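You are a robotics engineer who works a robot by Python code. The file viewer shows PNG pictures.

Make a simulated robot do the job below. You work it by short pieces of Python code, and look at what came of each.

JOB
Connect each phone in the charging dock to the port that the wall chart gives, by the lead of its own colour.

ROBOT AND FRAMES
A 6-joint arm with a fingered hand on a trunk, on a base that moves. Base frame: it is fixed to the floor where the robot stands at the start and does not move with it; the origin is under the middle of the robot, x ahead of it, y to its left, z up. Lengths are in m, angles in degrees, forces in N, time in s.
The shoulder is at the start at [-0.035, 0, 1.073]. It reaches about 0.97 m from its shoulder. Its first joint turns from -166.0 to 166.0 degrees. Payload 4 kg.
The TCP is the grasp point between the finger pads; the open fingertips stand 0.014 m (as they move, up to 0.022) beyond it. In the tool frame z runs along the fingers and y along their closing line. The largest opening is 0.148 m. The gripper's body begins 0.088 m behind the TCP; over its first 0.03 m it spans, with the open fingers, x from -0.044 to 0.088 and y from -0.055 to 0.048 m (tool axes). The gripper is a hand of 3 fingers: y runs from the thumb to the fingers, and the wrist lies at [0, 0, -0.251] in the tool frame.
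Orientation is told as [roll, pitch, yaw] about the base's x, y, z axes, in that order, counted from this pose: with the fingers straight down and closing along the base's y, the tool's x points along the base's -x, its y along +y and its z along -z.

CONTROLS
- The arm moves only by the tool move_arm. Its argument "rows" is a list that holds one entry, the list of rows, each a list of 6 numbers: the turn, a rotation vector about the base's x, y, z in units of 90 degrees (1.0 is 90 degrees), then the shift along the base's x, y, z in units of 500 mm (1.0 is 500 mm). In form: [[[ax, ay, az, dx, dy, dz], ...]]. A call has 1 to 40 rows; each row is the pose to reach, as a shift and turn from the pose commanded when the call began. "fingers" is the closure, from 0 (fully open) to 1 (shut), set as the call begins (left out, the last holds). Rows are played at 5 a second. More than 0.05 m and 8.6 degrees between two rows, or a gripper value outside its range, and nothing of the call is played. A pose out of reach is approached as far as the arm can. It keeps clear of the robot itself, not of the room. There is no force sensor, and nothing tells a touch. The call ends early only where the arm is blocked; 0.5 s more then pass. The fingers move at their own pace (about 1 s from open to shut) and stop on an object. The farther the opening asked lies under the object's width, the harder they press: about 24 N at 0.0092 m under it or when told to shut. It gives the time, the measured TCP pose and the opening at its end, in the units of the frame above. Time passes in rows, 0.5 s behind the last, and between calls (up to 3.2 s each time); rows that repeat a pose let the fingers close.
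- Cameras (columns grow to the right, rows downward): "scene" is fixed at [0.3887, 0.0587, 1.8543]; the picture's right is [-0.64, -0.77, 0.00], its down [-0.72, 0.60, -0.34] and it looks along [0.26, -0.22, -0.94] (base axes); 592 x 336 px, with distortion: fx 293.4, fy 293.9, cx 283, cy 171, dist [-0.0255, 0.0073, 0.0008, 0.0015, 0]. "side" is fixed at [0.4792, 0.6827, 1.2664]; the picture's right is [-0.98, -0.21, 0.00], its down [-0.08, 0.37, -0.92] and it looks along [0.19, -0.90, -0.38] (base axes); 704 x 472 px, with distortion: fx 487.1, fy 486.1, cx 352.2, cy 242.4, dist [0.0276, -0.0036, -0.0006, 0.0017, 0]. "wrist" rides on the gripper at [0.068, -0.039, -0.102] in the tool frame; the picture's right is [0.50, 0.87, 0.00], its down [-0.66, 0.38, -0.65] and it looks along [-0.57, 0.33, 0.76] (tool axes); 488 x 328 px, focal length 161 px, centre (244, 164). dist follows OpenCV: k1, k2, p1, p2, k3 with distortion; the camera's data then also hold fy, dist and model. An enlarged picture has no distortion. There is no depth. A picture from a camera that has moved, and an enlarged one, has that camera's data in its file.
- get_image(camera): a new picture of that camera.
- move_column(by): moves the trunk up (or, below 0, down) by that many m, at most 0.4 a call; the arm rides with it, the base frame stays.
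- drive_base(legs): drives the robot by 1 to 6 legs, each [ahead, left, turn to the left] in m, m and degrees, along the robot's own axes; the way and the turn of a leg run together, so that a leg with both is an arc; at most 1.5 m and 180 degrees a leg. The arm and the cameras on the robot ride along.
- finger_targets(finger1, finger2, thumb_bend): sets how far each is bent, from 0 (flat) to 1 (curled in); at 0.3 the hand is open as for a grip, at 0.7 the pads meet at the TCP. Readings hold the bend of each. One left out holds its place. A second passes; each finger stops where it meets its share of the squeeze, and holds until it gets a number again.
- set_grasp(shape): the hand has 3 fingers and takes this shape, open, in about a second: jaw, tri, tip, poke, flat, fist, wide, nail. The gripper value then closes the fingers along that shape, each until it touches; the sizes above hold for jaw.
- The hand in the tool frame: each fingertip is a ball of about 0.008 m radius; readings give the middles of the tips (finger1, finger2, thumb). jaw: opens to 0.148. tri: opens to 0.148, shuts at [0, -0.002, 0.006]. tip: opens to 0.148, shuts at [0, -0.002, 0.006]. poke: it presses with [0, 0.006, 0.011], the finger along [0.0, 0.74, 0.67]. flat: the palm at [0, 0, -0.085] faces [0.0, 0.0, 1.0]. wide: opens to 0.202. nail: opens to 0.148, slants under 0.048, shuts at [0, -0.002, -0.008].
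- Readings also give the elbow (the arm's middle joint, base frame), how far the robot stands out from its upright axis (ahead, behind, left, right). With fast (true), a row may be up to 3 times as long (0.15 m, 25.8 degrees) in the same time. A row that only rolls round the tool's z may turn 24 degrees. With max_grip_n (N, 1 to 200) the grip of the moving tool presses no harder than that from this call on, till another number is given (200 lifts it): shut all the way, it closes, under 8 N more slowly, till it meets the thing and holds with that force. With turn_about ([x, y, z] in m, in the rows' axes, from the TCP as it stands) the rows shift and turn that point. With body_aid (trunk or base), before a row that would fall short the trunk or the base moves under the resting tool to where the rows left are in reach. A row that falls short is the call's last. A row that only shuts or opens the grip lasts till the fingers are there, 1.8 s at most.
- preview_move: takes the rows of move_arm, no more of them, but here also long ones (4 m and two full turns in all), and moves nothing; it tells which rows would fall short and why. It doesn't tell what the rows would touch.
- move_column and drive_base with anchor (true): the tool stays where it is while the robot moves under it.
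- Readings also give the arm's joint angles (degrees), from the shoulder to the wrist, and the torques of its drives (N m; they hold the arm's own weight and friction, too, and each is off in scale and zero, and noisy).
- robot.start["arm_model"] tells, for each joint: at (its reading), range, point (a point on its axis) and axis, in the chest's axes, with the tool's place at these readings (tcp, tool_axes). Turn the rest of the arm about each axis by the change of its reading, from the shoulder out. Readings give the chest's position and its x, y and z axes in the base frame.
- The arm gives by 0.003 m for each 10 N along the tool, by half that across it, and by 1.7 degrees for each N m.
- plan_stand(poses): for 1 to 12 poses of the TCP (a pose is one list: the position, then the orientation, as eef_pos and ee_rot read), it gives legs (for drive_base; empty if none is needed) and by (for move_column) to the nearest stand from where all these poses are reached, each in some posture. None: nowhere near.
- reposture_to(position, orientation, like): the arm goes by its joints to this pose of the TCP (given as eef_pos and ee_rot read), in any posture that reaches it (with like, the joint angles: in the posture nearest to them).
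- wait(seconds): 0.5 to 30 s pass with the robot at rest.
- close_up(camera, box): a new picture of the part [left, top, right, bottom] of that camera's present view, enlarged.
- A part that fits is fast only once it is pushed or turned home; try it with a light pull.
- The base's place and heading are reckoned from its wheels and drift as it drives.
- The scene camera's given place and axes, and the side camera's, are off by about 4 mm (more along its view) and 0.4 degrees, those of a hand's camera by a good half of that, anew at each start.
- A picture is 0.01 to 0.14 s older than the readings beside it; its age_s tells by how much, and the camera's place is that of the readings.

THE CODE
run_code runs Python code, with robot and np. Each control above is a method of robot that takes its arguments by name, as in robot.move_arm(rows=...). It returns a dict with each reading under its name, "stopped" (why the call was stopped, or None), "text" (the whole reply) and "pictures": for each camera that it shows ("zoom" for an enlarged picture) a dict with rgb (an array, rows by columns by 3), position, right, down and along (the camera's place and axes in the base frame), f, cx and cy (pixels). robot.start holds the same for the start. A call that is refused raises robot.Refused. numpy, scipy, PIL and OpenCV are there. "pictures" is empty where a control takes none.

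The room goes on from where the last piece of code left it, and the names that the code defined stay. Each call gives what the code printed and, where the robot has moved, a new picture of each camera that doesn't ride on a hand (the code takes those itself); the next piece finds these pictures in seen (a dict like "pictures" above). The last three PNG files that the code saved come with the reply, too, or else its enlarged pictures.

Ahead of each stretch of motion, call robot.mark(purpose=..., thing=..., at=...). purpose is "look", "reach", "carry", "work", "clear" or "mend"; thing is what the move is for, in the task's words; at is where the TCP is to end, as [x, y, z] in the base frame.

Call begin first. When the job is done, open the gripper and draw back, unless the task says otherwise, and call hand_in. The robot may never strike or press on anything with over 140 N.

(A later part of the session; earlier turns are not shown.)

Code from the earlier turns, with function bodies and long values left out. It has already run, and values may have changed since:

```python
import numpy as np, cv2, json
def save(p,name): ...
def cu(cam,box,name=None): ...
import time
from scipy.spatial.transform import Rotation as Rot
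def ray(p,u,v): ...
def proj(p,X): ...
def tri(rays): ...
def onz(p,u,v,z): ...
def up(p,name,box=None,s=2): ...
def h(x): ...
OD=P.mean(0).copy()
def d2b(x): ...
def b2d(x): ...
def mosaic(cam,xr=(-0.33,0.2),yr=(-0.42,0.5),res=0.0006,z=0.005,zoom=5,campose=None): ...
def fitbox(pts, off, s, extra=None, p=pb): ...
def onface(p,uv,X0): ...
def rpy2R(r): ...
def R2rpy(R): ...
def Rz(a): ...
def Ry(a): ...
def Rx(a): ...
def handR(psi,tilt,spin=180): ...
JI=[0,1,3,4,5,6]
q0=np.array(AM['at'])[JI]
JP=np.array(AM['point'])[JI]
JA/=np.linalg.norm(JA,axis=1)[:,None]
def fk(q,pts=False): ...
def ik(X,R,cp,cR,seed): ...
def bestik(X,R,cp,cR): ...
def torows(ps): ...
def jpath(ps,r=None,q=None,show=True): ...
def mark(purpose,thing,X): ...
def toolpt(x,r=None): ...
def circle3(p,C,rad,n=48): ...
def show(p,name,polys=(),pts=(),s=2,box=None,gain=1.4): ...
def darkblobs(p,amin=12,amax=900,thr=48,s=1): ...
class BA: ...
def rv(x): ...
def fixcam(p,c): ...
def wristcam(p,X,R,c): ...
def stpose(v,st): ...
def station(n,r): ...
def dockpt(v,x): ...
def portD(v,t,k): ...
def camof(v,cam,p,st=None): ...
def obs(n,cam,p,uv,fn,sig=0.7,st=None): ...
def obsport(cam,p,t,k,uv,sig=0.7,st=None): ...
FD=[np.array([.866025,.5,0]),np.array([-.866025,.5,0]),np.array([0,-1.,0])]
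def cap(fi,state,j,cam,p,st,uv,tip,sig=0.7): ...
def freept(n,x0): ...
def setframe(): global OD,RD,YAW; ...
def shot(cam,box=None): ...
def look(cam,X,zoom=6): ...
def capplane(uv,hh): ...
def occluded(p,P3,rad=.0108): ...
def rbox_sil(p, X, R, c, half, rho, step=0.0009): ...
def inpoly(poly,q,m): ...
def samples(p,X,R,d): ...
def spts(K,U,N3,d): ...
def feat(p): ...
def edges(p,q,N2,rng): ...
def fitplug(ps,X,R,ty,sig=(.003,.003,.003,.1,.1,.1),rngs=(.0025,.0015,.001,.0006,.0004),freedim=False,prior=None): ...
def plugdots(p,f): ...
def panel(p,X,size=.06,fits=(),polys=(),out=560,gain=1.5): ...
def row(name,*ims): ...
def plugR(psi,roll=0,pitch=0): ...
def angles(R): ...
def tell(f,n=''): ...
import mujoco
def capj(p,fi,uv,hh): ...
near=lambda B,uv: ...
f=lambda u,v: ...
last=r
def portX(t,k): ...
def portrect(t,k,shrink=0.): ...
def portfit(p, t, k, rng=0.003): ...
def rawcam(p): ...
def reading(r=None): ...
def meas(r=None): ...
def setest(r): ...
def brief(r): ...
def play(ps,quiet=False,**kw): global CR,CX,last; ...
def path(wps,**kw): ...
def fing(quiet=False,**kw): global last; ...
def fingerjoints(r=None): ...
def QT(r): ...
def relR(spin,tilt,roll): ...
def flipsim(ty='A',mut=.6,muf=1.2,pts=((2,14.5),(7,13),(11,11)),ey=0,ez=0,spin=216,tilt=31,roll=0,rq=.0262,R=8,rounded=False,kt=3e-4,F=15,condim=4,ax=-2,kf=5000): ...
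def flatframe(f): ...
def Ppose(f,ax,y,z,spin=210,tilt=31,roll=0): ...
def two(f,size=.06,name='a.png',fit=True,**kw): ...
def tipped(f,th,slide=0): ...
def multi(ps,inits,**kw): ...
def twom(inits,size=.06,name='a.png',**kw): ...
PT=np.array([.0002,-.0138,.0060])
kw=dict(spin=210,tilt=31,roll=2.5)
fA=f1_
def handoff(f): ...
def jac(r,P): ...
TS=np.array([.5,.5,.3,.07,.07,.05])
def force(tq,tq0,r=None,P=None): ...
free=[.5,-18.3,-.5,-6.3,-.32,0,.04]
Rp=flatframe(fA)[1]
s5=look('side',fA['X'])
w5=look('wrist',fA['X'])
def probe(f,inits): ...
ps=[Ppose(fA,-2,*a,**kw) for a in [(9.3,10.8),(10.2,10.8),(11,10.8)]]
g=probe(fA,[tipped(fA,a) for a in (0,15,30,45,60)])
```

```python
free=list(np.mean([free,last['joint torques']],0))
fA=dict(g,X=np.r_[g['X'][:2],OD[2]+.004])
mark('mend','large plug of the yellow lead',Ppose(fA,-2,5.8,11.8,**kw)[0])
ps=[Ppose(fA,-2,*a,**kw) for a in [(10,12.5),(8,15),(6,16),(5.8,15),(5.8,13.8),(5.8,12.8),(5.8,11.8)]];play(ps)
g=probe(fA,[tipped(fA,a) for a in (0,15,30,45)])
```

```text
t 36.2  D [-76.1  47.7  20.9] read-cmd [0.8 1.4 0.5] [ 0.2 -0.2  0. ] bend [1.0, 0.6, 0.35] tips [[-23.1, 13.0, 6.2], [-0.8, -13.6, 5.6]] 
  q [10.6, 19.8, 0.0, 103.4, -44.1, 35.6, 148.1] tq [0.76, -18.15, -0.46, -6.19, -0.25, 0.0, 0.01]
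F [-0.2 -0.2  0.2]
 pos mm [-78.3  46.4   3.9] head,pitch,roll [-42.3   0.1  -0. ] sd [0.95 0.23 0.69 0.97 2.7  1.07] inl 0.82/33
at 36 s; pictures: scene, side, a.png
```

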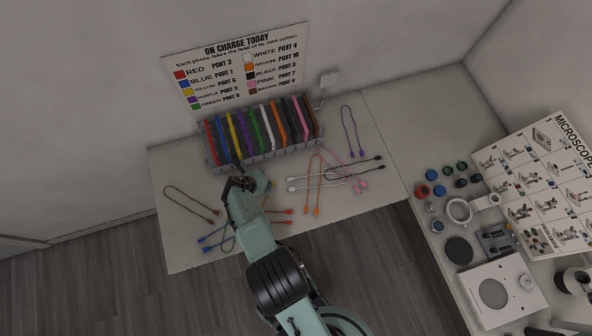

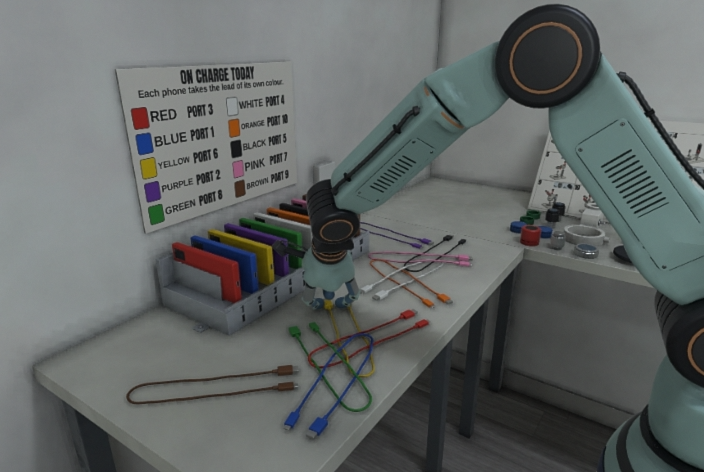

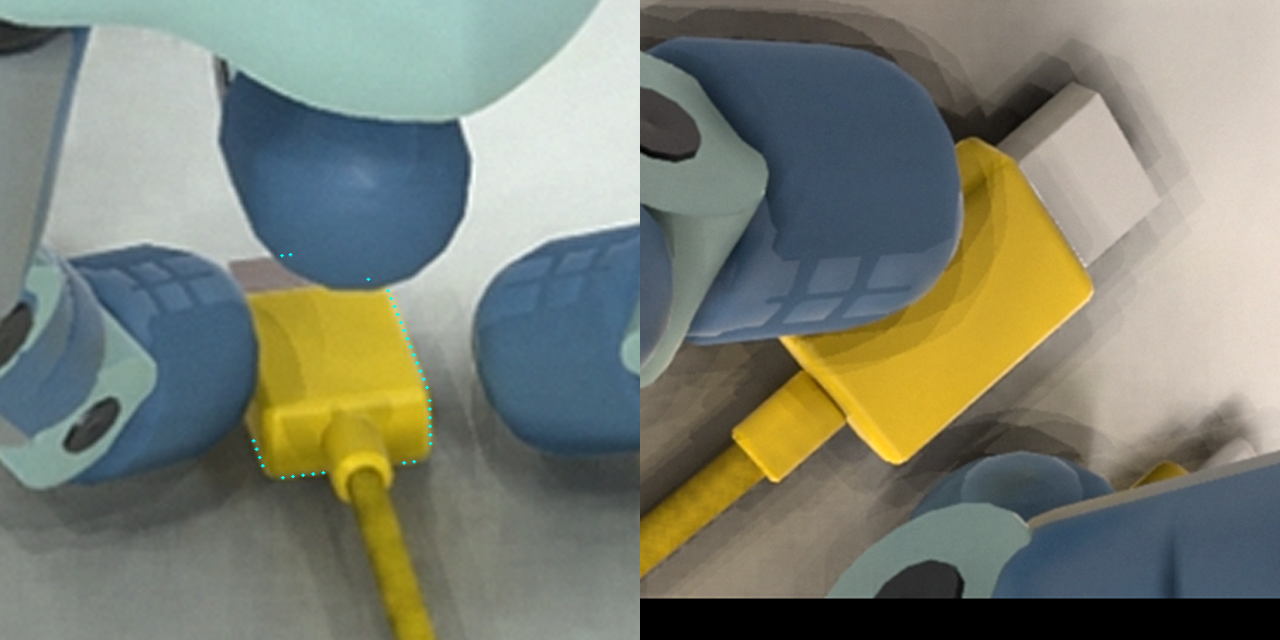

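```python
fA=dict(g,X=np.r_[g['X'][:2],OD[2]+.004]);kw=dict(spin=210,tilt=31,roll=-1.5)
mark('mend','large plug of the yellow lead',Ppose(fA,-1,1,16.5,**kw)[0])
ps=[Ppose(fA,-1,*a,**kw) for a in [(7,15),(6,19),(3,21),(1,20.5),(1,19),(1,17.5),(1,16.5)]];play(ps)
g=probe(fA,[tipped(fA,a) for a in (0,15)]);print(handoff(fA))
```

```text
t 37.9  D [-79.3  42.8  24.8] read-cmd [ 0.4  0.9 -0.3] [-0.   0.2  0.1] bend [1.0, 0.6, 0.35] tips [[-23.1, 13.0, 6.2], [-0.8, -13.6, 5.6]] 
  q [12.4, 17.6, 0.0, 106.4, -43.7, 30.9, 148.6] tq [0.95, -17.53, -0.39, -5.37, -0.17, 0.07, -0.01]
F [-0.2  0.   1.7]
 pos mm [-78.4  46.3   3.8] head,pitch,roll [-42.4  -0.   -0. ] sd [0.95 0.22 0.68 0.94 2.68 1.03] inl 0.92/37
(array([0.2412, 0.8188, 2.0364]), array([0.0693, 0.1369, 0.2673]))
at 38 s; pictures: scene, side, a.png
```

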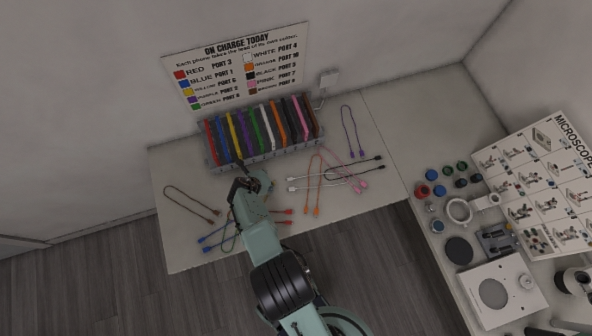

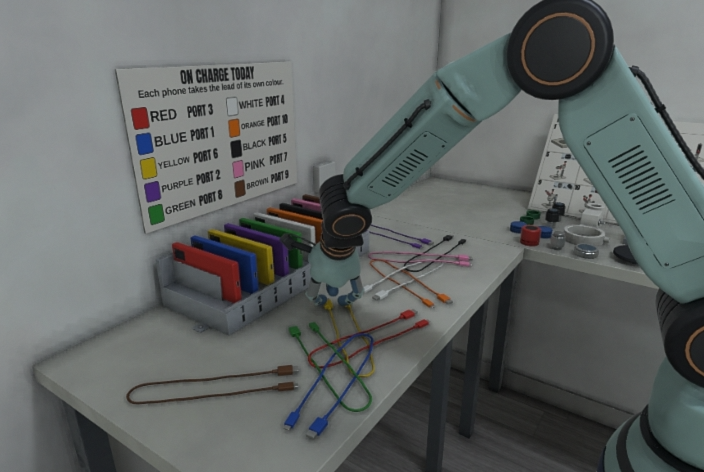

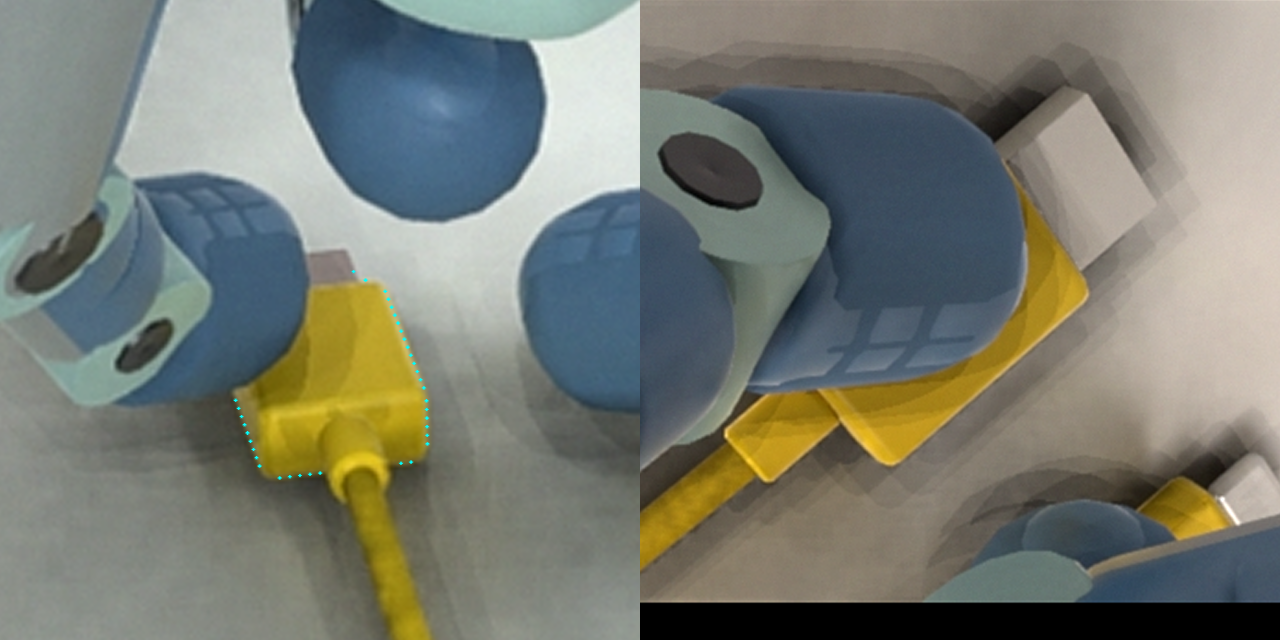

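```python
ps=[Ppose(fA,-1,*a,**kw) for a in [(2,16.3),(3,16.2),(4,16.1),(5,16),(6,15.8)]];play(ps)
g=probe(fA,[tipped(fA,a) for a in (0,15,30,45)])
```

```text
t 39.1  D [-76.   46.5  24.1] read-cmd [-0.2  0.1  1. ] [-0.   0.2  0.1] bend [1.0, 0.6, 0.69] tips [[-23.1, 13.0, 6.2], [-0.3, -11.9, 5.0]] 
  q [12.0, 18.1, 0.0, 105.7, -43.7, 31.3, 148.9] tq [0.37, -16.1, -0.46, -5.64, 0.01, 0.04, 0.02]
F [ 0.1 -0.4  3. ]
 pos mm [-77.9  47.1   5.2] head,pitch,roll [-42.9  -0.3 -14. ] sd [0.96 0.09 0.58 0.99 0.65 0.52] inl 0.66/41
at 39 s; pictures: scene, side, a.png
```

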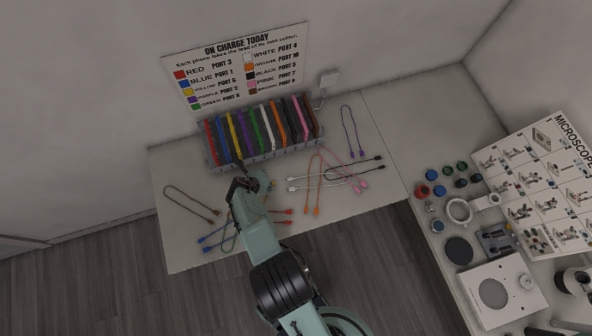

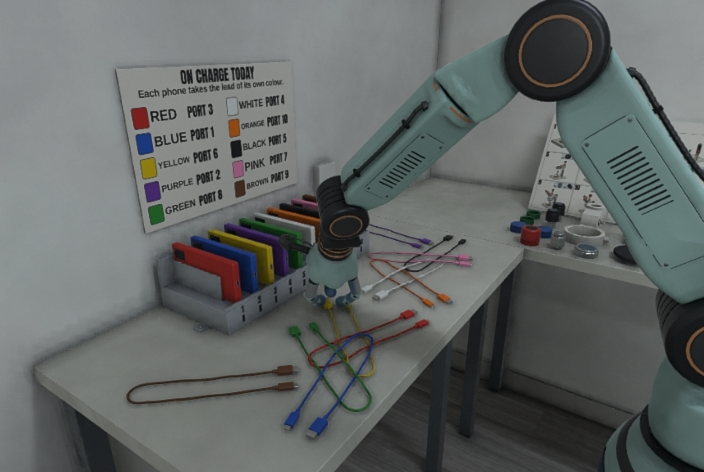

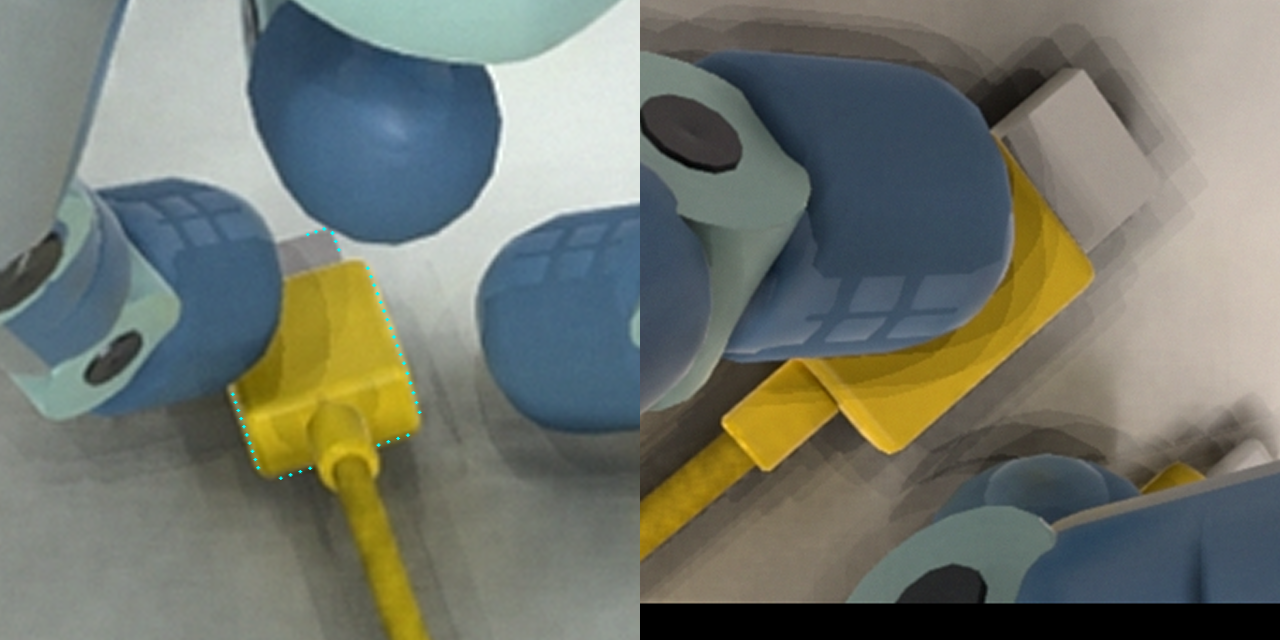

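```python
ps=[Ppose(fA,-1,*a,**kw) for a in [(6.7,15.8),(7.4,15.8),(8,15.8)]];play(ps)
g=probe(fA,[tipped(fA,a) for a in (0,15,30,45)])
```

```text
t 39.9  D [-74.6  48.   24.1] read-cmd [ 0.2 -0.3 -0.3] [-0.   0.2  0.1] bend [1.0, 0.6, 0.35] tips [[-23.1, 13.0, 6.2], [0.1, -13.3, 4.8]] 
  q [11.8, 18.3, 0.0, 105.5, -43.6, 31.4, 148.9] tq [1.13, -16.33, -0.6, -5.17, -0.09, 0.18, -0.01]
F [-0.6  0.2  3.2]
 pos mm [-76.4  48.5   7.3] head,pitch,roll [-43.    0.2 -30. ] sd [0.96 0.16 0.56 0.92 0.55 0.57] inl 0.80/40
at 40 s; pictures: scene, side, a.png
```

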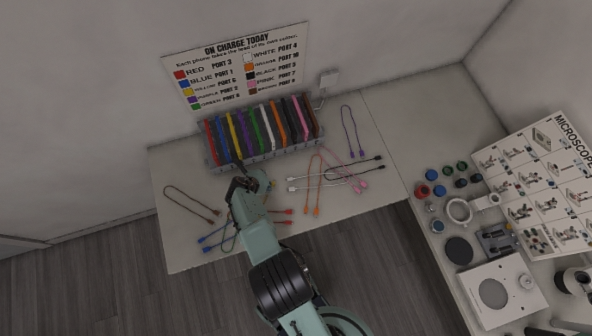

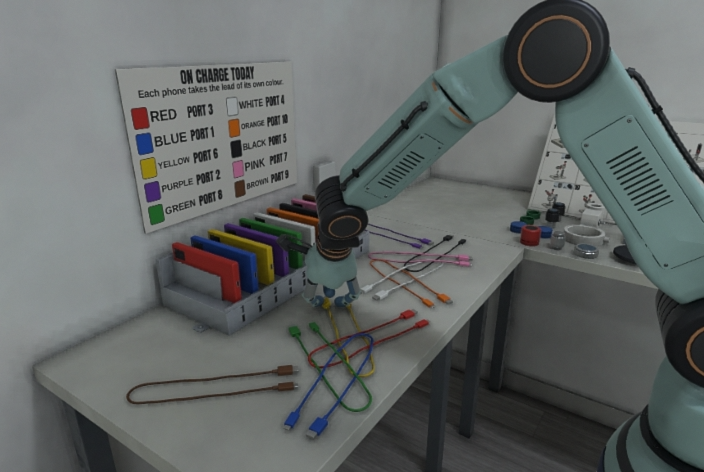

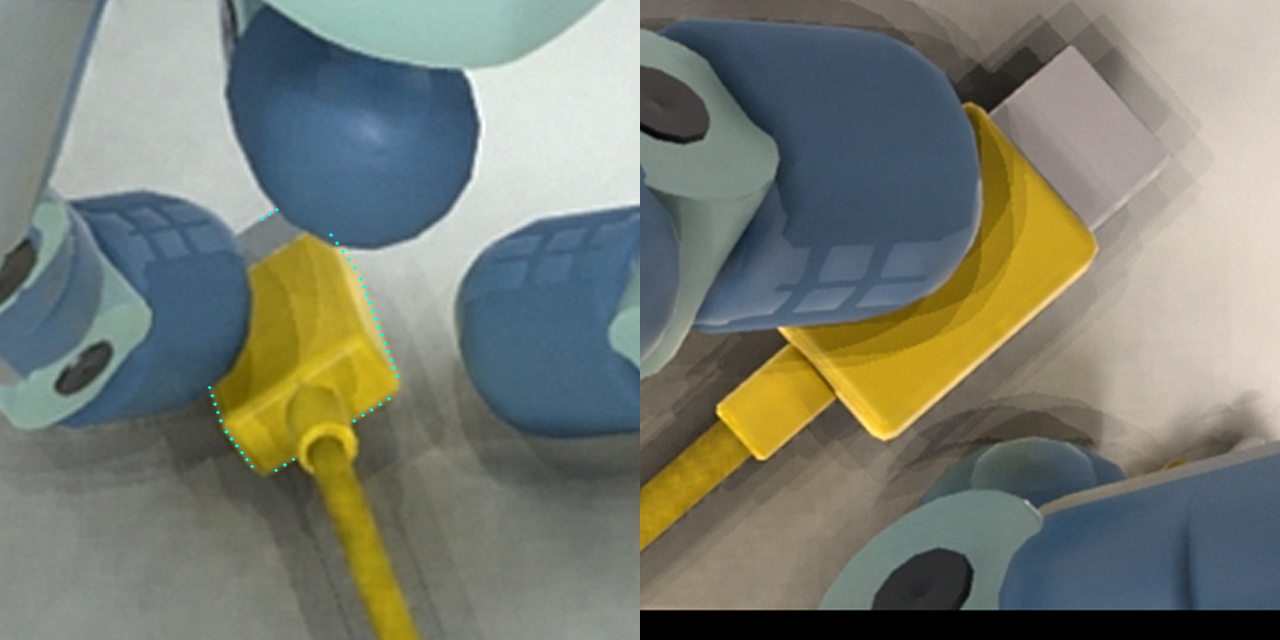

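```python
ps=[Ppose(fA,-1,*a,**kw) for a in [(8.7,15.8),(9.4,15.7),(10,15.6)]];play(ps)
g=probe(fA,[tipped(fA,a) for a in (0,30,45,60)])
```

```text
t 41.4  D [-73.3  49.4  23.9] read-cmd [ 1.  -0.3 -0.7] [-0.   0.2  0.1] bend [1.0, 0.6, 0.35] tips [[-23.1, 13.0, 6.2], [-0.2, -13.9, 5.8]] 
  q [11.6, 18.6, 0.0, 104.9, -43.4, 31.7, 148.8] tq [0.93, -18.57, -0.84, -5.98, -0.33, -0.14, 0.09]
F [-0.8 -0.7  0.5]
 pos mm [-76.7  48.    3.8] head,pitch,roll [-41.4   0.1   0.1] sd [0.94 0.2  0.56 0.97 0.47 0.48] inl 0.81/48
at 41 s; pictures: scene, side, a.png
```

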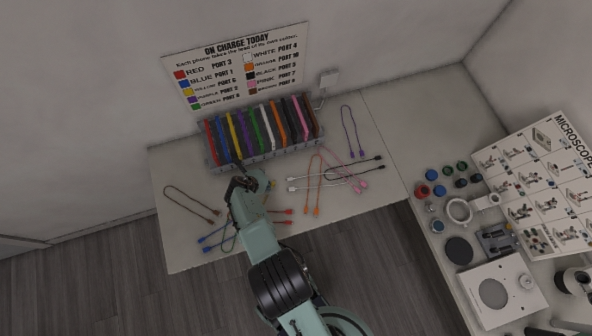

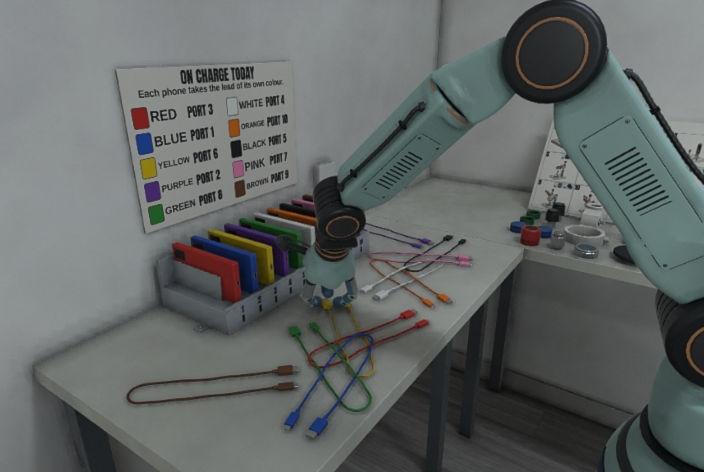

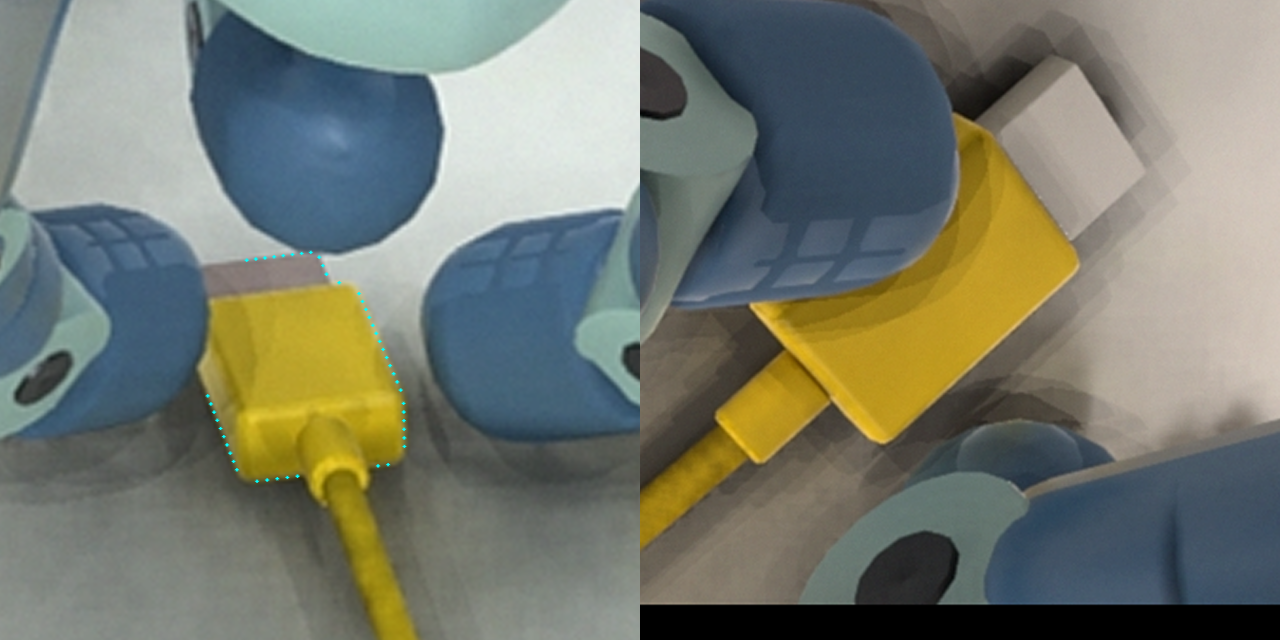

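```python
fA=dict(g,X=np.r_[g['X'][:2],OD[2]+.004])
S_=lambda v:' '.join('%.6f'%x for x in np.ravel(v))
class Sim:
    def __init__(s,ty='A',mut=.5,muf=1.2,mun=.6,spin=210,tilt=31,roll=-1.5,rq=.0262,nail=(11.4,4.5,4),kt=5e-4,ct=2e-5,mass=.006,ax=-1,kd=.9,tors=.003,ey=0,ez=0,Rb=8):
        W,T=(15.8,7.9) if ty=='A' else (12,6.5);s.W,s.T,s.ax,s.rq,s.kt,s.ct,s.kd=W,T,ax,rq,kt,ct,kd;H=s.H=relR(spin,tilt,roll);s.e=np.array([ey,ez])
        def fin(n,pos,e,sl):
            sl=np.radians(sl);u=H@(-e*np.sin(sl)+np.array([0,0,np.cos(sl)]));v=H@(e*np.cos(sl)+np.array([0,0,np.sin(sl)]));w=np.cross(u,v)
            sol='solref=".004 1" solimp=".95 .99 .001" contype="2" conaffinity="1" priority="1"'
            return f'''<body name="{n}" pos="{S_(pos)}" gravcomp="1"><joint name="{n}r" type="slide" axis="{S_(H@e)}" damping="20"/><joint name="{n}z" type="slide" axis="{S_(H[:,2])}" damping="20"/><joint name="{n}h" pos="{S_(-u*.0215)}" axis="{S_(-w)}" damping=".02" armature="2e-5"/>
            <geom type="capsule" fromto="0 0 0 {S_(-u*.02)}" size="{Rb/1e3}" mass=".03" friction="{muf} {tors} .0001" condim="4" {sol}/>
            <geom type="box" pos="{S_(u*(nail[0]-5)/1e3+v*(nail[1]-.4)/1e3)}" xyaxes="{S_(u)} {S_(v)}" size=".005 .0004 {nail[2]/1e3}" mass=".001" friction="{mun} .001 .0001" {sol}/></body>'''
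        xml=f'''<mujoco><option timestep=".001" cone="elliptic" impratio="10" integrator="implicitfast"/><worldbody><geom type="plane" size="1 1 1" friction="{mut} .001 .0001" solref=".004 1" solimp=".95 .99 .001"/>
        <body name="p" pos="0 0 {T/2e3}"><freejoint/><geom type="box" size=".0115 {W/2e3} {T/2e3}" mass="{mass}" friction="{mut} .001 .0001" solref=".004 1" solimp=".95 .99 .001"/></body>
        <body gravcomp="1"><inertial pos="0 0 0" mass=".5" diaginertia="1e-3 1e-3 1e-3"/><joint name="x" type="slide" axis="1 0 0" damping="90"/><joint name="y" type="slide" axis="0 1 0" damping="90"/><joint name="z" type="slide" axis="0 0 1" damping="70"/>{fin('P',[0,0,0],FD[2],50)}{fin('Q',H@(QT(rq)-PT),FD[1],50)}</body></worldbody>
        <actuator><position joint="x" kp="4000"/><position joint="y" kp="4000"/><position joint="z" kp="2300"/>{''.join(f'<position joint="{n}{a}" kp="7000"/>' for n in 'PQ' for a in 'rz')}</actuator></mujoco>'''
        s.m=mujoco.MjModel.from_xml_string(xml);s.d=mujoco.MjData(s.m);s.log=[];s.F=None;s.qt=0
    def ypr(s): return Rot.from_matrix(s.d.xmat[1].reshape(3,3)).as_euler('ZYX',degrees=True)
    def step(s):
        d=s.d;M=d.xmat[1].reshape(3,3);rl=np.arctan2(M[2,1],M[2,2])
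        d.xfrc_applied[1,3]=-s.kt*rl-s.ct*d.qvel[3];d.xfrc_applied[1,5]=-3e-3*np.arctan2(M[1,0],M[0,0]);d.xfrc_applied[1,4]=3e-3*M[2,0]
        for j in (11,14): q=d.qpos[j+1];d.qfrc_applied[j]=-q*(s.kd if q>0 else 6)
        if d.ctrl[5]>s.qt+1e-6 and -d.actuator_force[5]<s.F: d.ctrl[5]-=s.v
        mujoco.mj_step(s.m,d)
    def put(s,y,z): s.d.qpos[7:10]=s.d.ctrl[:3]=np.array([s.ax,s.W/2+y+s.e[0],z+s.e[1]])/1e3;mujoco.mj_forward(s.m,s.d)
    def go(s,y,z,n=400,hold=100):
        a=s.d.ctrl[1:3].copy();b=np.array([s.W/2+y+s.e[0],z+s.e[1]])/1e3;mx=0
        for t in np.r_[np.linspace(0,1,n),np.ones(hold)]:
            s.d.ctrl[1:3]=a+(b-a)*t;s.step();M=s.d.xmat[1];mx=max(mx,-np.arctan2(M[7],M[8]))
        s.log.append('%d(%d)F%.1f'%(-s.ypr()[2],np.degrees(mx),-s.d.actuator_force[2]));return s
    def close(s,r=0.,F=15,v=4e-5,n=800):
        s.qt=r-s.rq;s.F=F;s.v=v
        for i in range(n): s.step()
        s.log.append('c%d'%-s.ypr()[2]);return s
    def state(s):
        d=s.d;M=d.xmat[1].reshape(3,3);ln=d.xpos[3]-d.xpos[4];gap=np.linalg.norm(ln);lp=M.T@ln/gap;mid=M.T@((d.xpos[3]+d.xpos[4])/2-d.qpos[:3])*1e3
        return ' '.join(s.log)+' | pos %s ypr %s gap %.1f skew %.0f %.0f mid %s'%((d.qpos[:3]*1e3).round(1),s.ypr().round(),gap*1e3,np.degrees(np.arcsin(lp[0])),np.degrees(np.arcsin(lp[1])),mid.round(1)[:2])
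for mut in (.2,.35,.5,.8):
    for mun in (.25,.5,1.):
        s=Sim(mut=mut,mun=mun);s.put(1,21);s.go(1,16.5).go(6,15.8,800).go(8,15.8).go(10,15.6,hold=300);print(mut,mun,s.state()[:90])
```

```text
0.2 0.25 0(0)F0.8 0(0)F1.1 0(0)F1.1 0(0)F1.3 | pos [-0.1  7.3  3.9] ypr [ 1.  0. -0.] gap 34.9 skew
0.2 0.5 0(0)F0.8 0(0)F1.1 0(0)F1.1 0(0)F1.3 | pos [-0.1  7.2  3.9] ypr [ 1.  0. -0.] gap 34.9 skew
0.2 1.0 0(0)F0.8 0(0)F1.1 0(0)F1.1 0(0)F1.3 | pos [-0.1  7.2  3.9] ypr [ 1.  0. -0.] gap 34.9 skew
0.35 0.25 0(0)F0.8 0(0)F1.1 10(10)F1.3 27(27)F1.2 | pos [-0.   2.7  7.1] ypr [ -0.   0. -27.] gap 35
0.35 0.5 0(0)F0.9 0(0)F1.1 0(0)F1.1 0(0)F1.3 | pos [-0.   6.7  3.9] ypr [ 1.  0. -0.] gap 34.9 skew
0.35 1.0 0(0)F0.9 0(0)F1.1 0(0)F1.1 0(0)F1.3 | pos [-0.   6.7  3.9] ypr [ 1.  0. -0.] gap 34.9 skew
0.5 0.25 0(0)F0.8 0(0)F1.1 10(10)F1.3 27(27)F1.2 | pos [-0.   2.7  7.1] ypr [ -0.   0. -28.] gap 35
0.5 0.5 0(0)F0.9 6(6)F1.2 17(17)F1.4 31(31)F1.4 | pos [0.  3.4 7.4] ypr [  0.   0. -32.] gap 35.0 
0.5 1.0 0(0)F1.0 0(0)F1.1 0(0)F1.0 0(0)F1.3 | pos [0.1 6.1 3.9] ypr [ 3.  0. -0.] gap 34.9 skew 11
0.8 0.25 0(0)F0.8 0(0)F1.1 10(10)F1.3 27(27)F1.2 | pos [-0.   2.7  7.1] ypr [ -0.   0. -28.] gap 35
0.8 0.5 0(0)F0.9 6(6)F1.2 17(17)F1.4 31(32)F1.4 | pos [0.  3.5 7.4] ypr [  0.   0. -32.] gap 35.0 
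0.8 1.0 0(0)F1.0 14(14)F1.6 22(22)F1.8 34(35)F1.7 | pos [0.  4.1 7.6] ypr [  1.   0. -35.] gap 34.
at 41 s; pictures: none, as the robot has not moved
```

```python
names=['mut','mun','muf','u','v','w','ey','ez','lkt','kd','Rb','lct']
lo=np.array([.2,.15,.6,6,2,.5,-1.5,-1.5,-4.3,.4,7,-6]);hi=np.array([1.2,1.5,1.8,13,9,7,1.5,1.5,-2.5,1.5,9,-3.5])
def mk(p,**k):
    a=dict(mut=p[0],mun=p[1],muf=p[2],nail=(p[3],p[4],p[5]),ey=p[6],ez=p[7],kt=10**p[8],kd=p[9],Rb=p[10],ct=10**p[11]);a.update(k);return Sim(**a)
def evalp(p,verbose=False):
    e=[];th=lambda s:-s.ypr()[2];F=lambda s:-s.d.actuator_force[2];sh=lambda s:s.d.qpos[1]*1e3
    s=mk(p,roll=-1.5);s.put(1,20);s.go(1,16.5,150,60);e+=[(F(s)-1.7)/.7];s.go(6,15.8,500,80);e+=[(th(s)-14)/4,(F(s)-3)/.7];s.go(8,15.8,300,80);e+=[(th(s)-30)/4,(F(s)-3.2)/.7,(sh(s)-2.9)/.7];s.go(10,15.6,300,250);e+=[min(abs(th(s)),30)/8,(sh(s)-2.4)/1.2]
    if verbose:print(s.state()[:80])
    if np.sum(np.square(e))>150 and not verbose: return 100+np.sum(np.log1p(np.square(e)))*3
    s=mk(p,roll=2.5,ax=-2);s.put(3.5,20);s.go(3.5,13.3,250,60);e+=[(F(s)-5.6)/1];s.go(8.5,10.8,500,80);e+=[th(s)/5,(F(s)-5.7)/1];s.go(11,10.8,300,250);e+=[min(abs(th(s)),30)/8,(sh(s)-.1)/1]
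    if verbose:print(s.state()[:80])
    s=mk(p,roll=0,ax=-2);s.put(1.5,20);s.go(1.5,14.5,250,60);e+=[(F(s)-5.4)/1.2];s.go(6.7,13.8,400,80);e+=[(th(s)-13)/5,(F(s)-4)/1];s.go(11,13.3,400,250);e+=[min(abs(th(s)),30)/8,(sh(s)-.8)/1]
    if verbose:print(s.state()[:80])
    s=mk(p,roll=2.5,ax=-2);s.put(9,14);s.go(6,16,200,0).go(5.8,11.8,250,60);e+=[(sh(s)+.4)/.6,F(s)/.7]
    if verbose:print(s.state()[:80])
    return np.sum(np.log1p(np.square(e)))*3
rng=np.random.default_rng(0);pop=[];t0=time.time()
while time.time()-t0<100:
    p=lo+(hi-lo)*rng.random(12);pop.append((evalp(p),p))
pop.sort(key=lambda a:a[0]);print(len(pop))
for c,p in pop[:6]: print(round(c,1),p.round(2))
evalp(pop[0][1],True)
```

```text
466
37.7 [ 0.52  0.41  0.62  9.34  7.21  5.78 -0.64  0.99 -2.99  1.18  7.93 -4.68]
41.8 [ 0.69  0.41  1.58 12.21  6.34  1.95  0.06 -0.23 -2.64  1.43  8.08 -5.35]
43.6 [ 0.64  1.44  1.2   8.98  6.34  6.97  1.35 -0.12 -2.94  0.95  8.06 -4.04]
46.3 [ 0.67  0.39  1.29  9.24  6.9   6.42 -0.14  1.38 -3.86  1.34  8.23 -5.12]
47.9 [ 0.71  0.31  0.75  9.99  7.11  2.85 -0.86 -0.09 -3.56  0.94  8.87 -4.41]
51.4 [ 0.65  0.36  1.79  8.73  5.5   6.18  0.63 -0.1  -2.75  0.67  7.36 -4.37]
0(0)F2.4 9(9)F2.6 24(24)F2.8 51(52)F0.3 | pos [0.  4.6 8.6] ypr [ -0.   0. -52.]
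0(0)F5.0 6(7)F6.0 0(62)F2.1 | pos [0.3 0.  3.9] ypr [ 5. -0.  0.] gap 35.0 skew 
0(0)F4.3 6(6)F3.9 0(58)F0.8 | pos [ 0.3 -0.1  3.9] ypr [0. 0. 0.] gap 35.2 skew 
0(0)F-0.7 0(0)F1.1 | pos [-0.  -0.9  3.9] ypr [-0.  0. -0.] gap 35.2 skew 9 81 m
at 41 s; pictures: none, as the robot has not moved
```

```python
t0=time.time()
while time.time()-t0<240:
    top=pop[:25];a,b,c=[top[i][1] for i in rng.choice(25,3,replace=False)]
    p=np.where(rng.random(12)<.6,a+.5*(b-c),a)+(hi-lo)*.04*rng.normal(size=12);p=np.clip(p,lo,hi)
    pop.append((evalp(p),p));pop.sort(key=lambda a:a[0])
print(len(pop),names)
for c,p in pop[:12]: print(round(c,1),p.round(2))
evalp(pop[0][1],True);evalp(pop[3][1],True)
```

```text
1547 ['mut', 'mun', 'muf', 'u', 'v', 'w', 'ey', 'ez', 'lkt', 'kd', 'Rb', 'lct']
20.0 [ 0.57  0.49  0.9  10.95  6.99  6.21  1.08  1.23 -2.68  1.07  7.79 -4.34]
21.0 [ 0.49  0.43  0.76 10.71  7.38  5.43  0.47  1.18 -2.84  1.11  8.33 -5.26]
21.3 [ 0.65  0.61  0.6   8.66  7.97  5.52 -1.45  1.07 -3.14  1.    7.9  -4.97]
22.0 [ 0.58  0.51  1.05 10.73  7.65  5.57  0.47  1.22 -2.89  1.03  7.96 -4.98]
22.5 [ 0.52  0.4   0.69 10.64  7.02  5.53  0.74  1.4  -2.84  1.15  8.34 -4.81]
22.5 [ 0.55  0.48  0.61  9.82  8.17  4.26 -0.98  1.12 -2.82  1.11  8.42 -5.8 ]
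22.5 [ 0.51  0.45  0.6  11.02  7.3   4.75  0.43  1.16 -3.    1.18  8.25 -5.32]
22.6 [ 0.56  0.51  0.75 10.79  7.71  5.83  0.68  1.01 -2.74  0.99  8.08 -5.14]
22.9 [ 0.62  0.53  0.62 10.09  6.73  6.67  0.81  1.5  -3.15  1.24  8.44 -5.09]
23.4 [ 0.57  0.39  0.77 10.23  7.41  5.34  0.22  1.22 -2.96  1.12  8.3  -5.49]
23.4 [ 0.51  0.48  0.96 10.48  6.94  6.39  1.22  1.33 -2.69  1.08  7.74 -4.31]
23.5 [ 0.56  0.4   0.65  8.85  7.93  4.53 -1.5   0.88 -3.33  1.13  8.13 -5.23]
0(0)F2.7 12(12)F2.8 26(26)F3.0 0(57)F-0.0 | pos [0.  2.2 3.9] ypr [ 0. -0.  0.] 
0(0)F5.1 8(8)F5.6 0(61)F2.4 | pos [0.5 0.  3.9] ypr [-2.  0.  0.] gap 34.9 skew 
0(0)F4.5 9(9)F3.9 0(61)F1.1 | pos [-0.2  0.4  3.9] ypr [-2.  0.  0.] gap 35.1 sk
0(0)F-0.7 0(0)F1.5 | pos [-0.  -0.7  3.9] ypr [-0.  0. -0.] gap 35.1 skew 9 81 m
0(0)F2.9 13(13)F2.9 29(29)F3.2 0(60)F-0.0 | pos [-0.1  1.   3.9] ypr [ 0.  0. -0
0(0)F5.3 8(8)F5.7 0(68)F2.6 | pos [0.3 1.  3.9] ypr [-5. -0. -0.] gap 34.8 skew 
0(0)F4.7 10(11)F4.0 0(64)F1.4 | pos [-0.3  0.   3.9] ypr [-0.  0.  0.] gap 35.1 
0(0)F-0.7 0(0)F1.8 | pos [-0.  -0.5  3.9] ypr [-0.  0. -0.] gap 35.1 skew 9 81 m
at 41 s; pictures: none, as the robot has not moved
```

```python
ENS=[p for c,p in pop[:14]]
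def vary(p,i):
    p=p.copy();p[2]=[.8,1.2,1.6][i%3];return p
for roll in (-1.5,-6,-10):
    for ye in (8,9):
        print('roll',roll,'ye',ye,'Q-P',(relR(210,31,roll)@(QT(.0262)-PT)*1e3).round(1))
        for i in (0,1,2):
            s=mk(vary(ENS[i],i),roll=roll);s.put(1,20);s.go(1,16.5,150,30).go(ye-(0 if roll>-2 else .5),15.8,600,100).close();print('   ',s.state())
```

```text
roll -1.5 ye 8 Q-P [ -5.6 -34.6  -4. ]
    0(0)F2.9 29(29)F3.1 c83 | pos [ 2. 11.  8.] ypr [ 30.  -0. -84.] gap 19.1 skew 12 21 mid [ -0.9 -11.2]
    0(0)F2.7 30(30)F3.0 c79 | pos [ 2.4 10.4  8.2] ypr [ 27.  -0. -79.] gap 18.3 skew 8 24 mid [ -1.5 -11.7]
    0(0)F2.8 32(32)F3.3 c71 | pos [1.8 8.1 8.4] ypr [ 25.  -0. -72.] gap 16.7 skew 5 32 mid [ -0.7 -10.8]
roll -1.5 ye 9 Q-P [ -5.6 -34.6  -4. ]
    0(0)F2.9 41(41)F2.9 c86 | pos [ 2.  11.2  7.8] ypr [ 22.  -0. -86.] gap 19.4 skew 6 15 mid [ -1.6 -11.5]
    0(0)F2.7 43(43)F2.7 c81 | pos [1.8 9.7 8.1] ypr [ 12.   0. -81.] gap 20.3 skew 1 18 mid [ -2.1 -11.4]
    0(0)F2.8 44(44)F3.2 c73 | pos [1.1 9.  8.4] ypr [ 20.   0. -73.] gap 17.4 skew 1 29 mid [ -0.4 -11. ]
roll -6 ye 8 Q-P [ -5.6 -34.2  -6.7]
    0(0)F3.6 32(32)F3.7 c80 | pos [ 1.8 10.9  8.1] ypr [ 21.  -0. -81.] gap 19.6 skew 6 18 mid [ -1.7 -11. ]
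    0(0)F3.4 36(36)F3.6 c76 | pos [1.6 9.1 8.3] ypr [ 11.   0. -76.] gap 20.3 skew 1 20 mid [ -2.1 -11.1]
    0(0)F3.3 34(34)F3.6 c67 | pos [1.2 8.5 8.5] ypr [ 19.   0. -68.] gap 17.2 skew 0 32 mid [ -0.7 -10.7]
roll -6 ye 9 Q-P [ -5.6 -34.2  -6.7]
    0(0)F3.6 49(49)F3.4 c91 | pos [1.9 9.6 8.1] ypr [ 11.  -0. -91.] gap 22.0 skew 2 -1 mid [-2.1 -7.9]
    0(0)F3.4 2(55)F1.4 c9 | pos [1.6 9.2 5.1] ypr [ 15.   0. -10.] gap 24.9 skew 9 77 mid [-2.7 -2.4]
    0(0)F3.3 51(51)F3.2 c88 | pos [0.8 7.2 7.9] ypr [ 11.   0. -88.] gap 22.2 skew 2 4 mid [-1.2 -8.4]
roll -10 ye 8 Q-P [ -5.6 -33.7  -9.1]
    0(0)F4.6 45(45)F4.6 c86 | pos [2.4 9.4 8.8] ypr [ 12.  -0. -87.] gap 21.9 skew 2 -0 mid [-2.8 -6.6]
    0(0)F4.4 51(51)F3.4 c86 | pos [1.8 8.1 8.4] ypr [  9.   0. -86.] gap 23.0 skew 2 -0 mid [-2.4 -6.7]
    0(0)F4.5 43(43)F4.7 c88 | pos [0.8 6.5 8. ] ypr [ 11.   0. -88.] gap 22.3 skew 2 0 mid [-1.2 -7.7]
roll -10 ye 9 Q-P [ -5.6 -33.7  -9.1]
    0(0)F4.6 55(56)F3.7 c86 | pos [ 2.1 10.3  8.8] ypr [ 12.  -0. -87.] gap 21.9 skew 2 -0 mid [-2.3 -6.7]
    0(0)F4.4 0(52)F2.9 c11 | pos [ 2.2 11.   5.3] ypr [ 15.   0. -12.] gap 24.8 skew 9 74 mid [-3.5 -3.7]
    0(0)F4.5 52(52)F4.1 c88 | pos [0.9 7.4 8. ] ypr [ 11.   0. -88.] gap 22.2 skew 3 -0 mid [-1.3 -7.7]
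at 41 s; pictures: none, as the robot has not moved
```

```python
def trial(x,i,ty='A',err=.8,ret=False):
    roll,y0,z0,ye,ze,r1,y2,z2,spin=x;g_=np.random.default_rng(i);p=vary(ENS[i%len(ENS)],i);p[6:8]+=g_.uniform(-err,err,2)
    if i%4==3:p[8]=-3.6
    s=mk(p,roll=roll,ty=ty,spin=spin);s.put(y0,z0+4);s.go(y0,z0,100,20).go(ye,ze,400,60).close(r1/1e3,n=int((26.2-r1)/.04)+60).go(y2,z2,300,60).close(n=400)
    d=s.d;M=d.xmat[1].reshape(3,3);ln=d.xpos[3]-d.xpos[4];gap=np.linalg.norm(ln);lp=M.T@ln/gap;mid=M.T@((d.xpos[3]+d.xpos[4])/2-d.qpos[:3])*1e3
    sk=np.degrees(np.arcsin(lp[:2]));c=min(10,(abs(sk[1])/8)**2+(abs(sk[0])/10)**2+(max(0,abs(mid[1])-2)/2.5)**2+(max(0,abs(mid[0]+2)-2)/4)**2+max(0,-d.actuator_force[2]-6)/6)
    return s if ret else c
xl=np.array([-14,-2,14.5,5,13,11,7,8,200]);xh=np.array([0,3,17.5,10,17,22,17,14,220])
def search(xl,xh,ty,T,popx=None,n=6):
    popx=popx or [];t0=time.time()
    while time.time()-t0<T:
        if len(popx)<50: x=xl+(xh-xl)*rng.random(len(xl))
        else:
            a,b,c=[popx[i][1] for i in rng.choice(14,3,replace=False)];x=np.clip(np.where(rng.random(len(xl))<.7,a+.5*(b-c),a)+(xh-xl)*.05*rng.normal(size=len(xl)),xl,xh)
        cs=[]
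        for i in range(n):
            cs.append(trial(x,i,ty))
            if len(popx)>50 and sum(cs)/n>popx[13][0]: cs+=[10]*(n-len(cs));break
        popx.append((np.mean(cs),x));popx.sort(key=lambda a:a[0])
    return popx
px=search(xl,xh,'A',240,n=8);print(len(px))
for c,x in px[:8]: print(round(c,2),x.round(1))
for i in range(8,16): print(trial(px[0][1],i,ret=True).state())
```

```text
425
0.59 [-10.6  -1.9  15.6   6.1  16.3  16.8  14.2  10.3 204.4]
0.62 [-12.3  -2.   16.4   5.6  15.8  17.7  14.3  10.6 201.7]
0.69 [-10.1  -1.8  15.3   6.4  16.2  16.6  15.9  10.7 206.6]
0.71 [ -9.3  -1.8  15.6   6.5  16.4  16.1  13.6  10.8 204.7]
0.72 [-10.4  -1.6  15.9   6.2  16.2  16.5  13.4   9.9 205.3]
0.73 [ -9.   -1.9  15.4   6.6  16.6  16.1  14.4  10.6 205.3]
0.74 [ -9.3  -2.   15.7   6.4  16.4  16.2  13.9  10.3 204.8]
0.74 [-12.1  -2.   16.4   5.3  16.   17.2  13.1  10.5 200. ]
0(0)F5.2 38(38)F4.1 c49 62(69)F4.4 c82 | pos [ 1.6 13.9  8.4] ypr [  3.   0. -82.] gap 23.3 skew 4 1 mid [-3.2 -3.5]
0(0)F7.0 45(45)F5.2 c57 65(65)F5.3 c82 | pos [ 1.3 14.   8.8] ypr [  4.   0. -83.] gap 23.0 skew 4 1 mid [-2.9 -3.1]
0(0)F7.6 49(49)F5.6 c59 56(60)F5.5 c79 | pos [ 2.5 15.6  8.7] ypr [  7.   0. -79.] gap 22.0 skew 5 4 mid [-3.6 -3.4]
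0(0)F6.3 31(31)F5.1 c33 77(77)F7.4 c89 | pos [ 0.9 10.9  7.8] ypr [  4.   0. -89.] gap 22.8 skew 3 -5 mid [-2.8 -4.1]
0(0)F5.7 32(32)F4.4 c33 35(47)F7.5 c42 | pos [ 1.  13.6  7.8] ypr [  2.  -0. -43.] gap 24.2 skew 3 39 mid [-3.3 -7.2]
0(0)F5.0 40(40)F3.4 c48 64(64)F4.2 c83 | pos [ 1.1 13.7  8.3] ypr [  4.   0. -84.] gap 23.2 skew 4 1 mid [-2.8 -3.4]
0(0)F7.6 41(41)F5.9 c59 57(60)F5.4 c78 | pos [ 1.9 15.2  8.6] ypr [  7.   1. -79.] gap 22.1 skew 5 4 mid [-3.2 -3.6]
0(0)F6.2 43(43)F4.6 c59 83(83)F4.6 c84 | pos [ 1.6 14.   8.2] ypr [  4.   0. -85.] gap 23.1 skew 4 -1 mid [-3.4 -3.9]
at 41 s; pictures: none, as the robot has not moved
```

```python
fA=two(fA,sig=(.002,.002,.001,.01,.01,.05));kw=dict(spin=205,tilt=31,roll=-10)
mark('mend','large plug of the yellow lead',Ppose(fA,0,6.1,16.3,**kw)[0])
ps=path([Ppose(fA,0,6,21,**kw),Ppose(fA,0,-1.5,21,**kw)],v=.005,w=3,ease=False,blend=.1)
ps+=[Ppose(fA,0,*a,**kw) for a in [(-1.5,18.5),(-1.5,16.5),(-1.5,15.8),(0,15.8),(1.5,15.9),(3,16),(4.2,16.1),(5.2,16.2),(6,16.3)]];play(ps)
g=probe(fA,[tipped(fA,a) for a in (0,15,30,45,60)])
```

```text
pos mm [-76.9  48.1   3.9] head,pitch,roll [-41.7   0.1   0.3] sd [0.06 0.08 0.13 0.53 0.34 0.25] inl 0.65/127
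t 44.9  D [-75.6  47.   22. ] read-cmd [-1.1  0.   2.5] [-0.1  0.3  0.3] bend [1.0, 0.61, 0.35] tips [[-22.5, 8.2, 6.4], [-0.2, -13.9, 5.8]] 
  q [14.5, 15.5, 0.0, 111.3, -46.7, 20.2, 159.3] tq [-0.62, -13.15, -0.6, -3.81, 0.32, -0.54, 0.11]
F [ 0.1 -4.   9.9]
 pos mm [-76.8  48.3   3.9] head,pitch,roll [-41.7   0.1   0.1] sd [0.95 0.2  0.56 1.09 0.54 0.6 ] inl 0.90/30
at 45 s; pictures: scene, side, a.png
```

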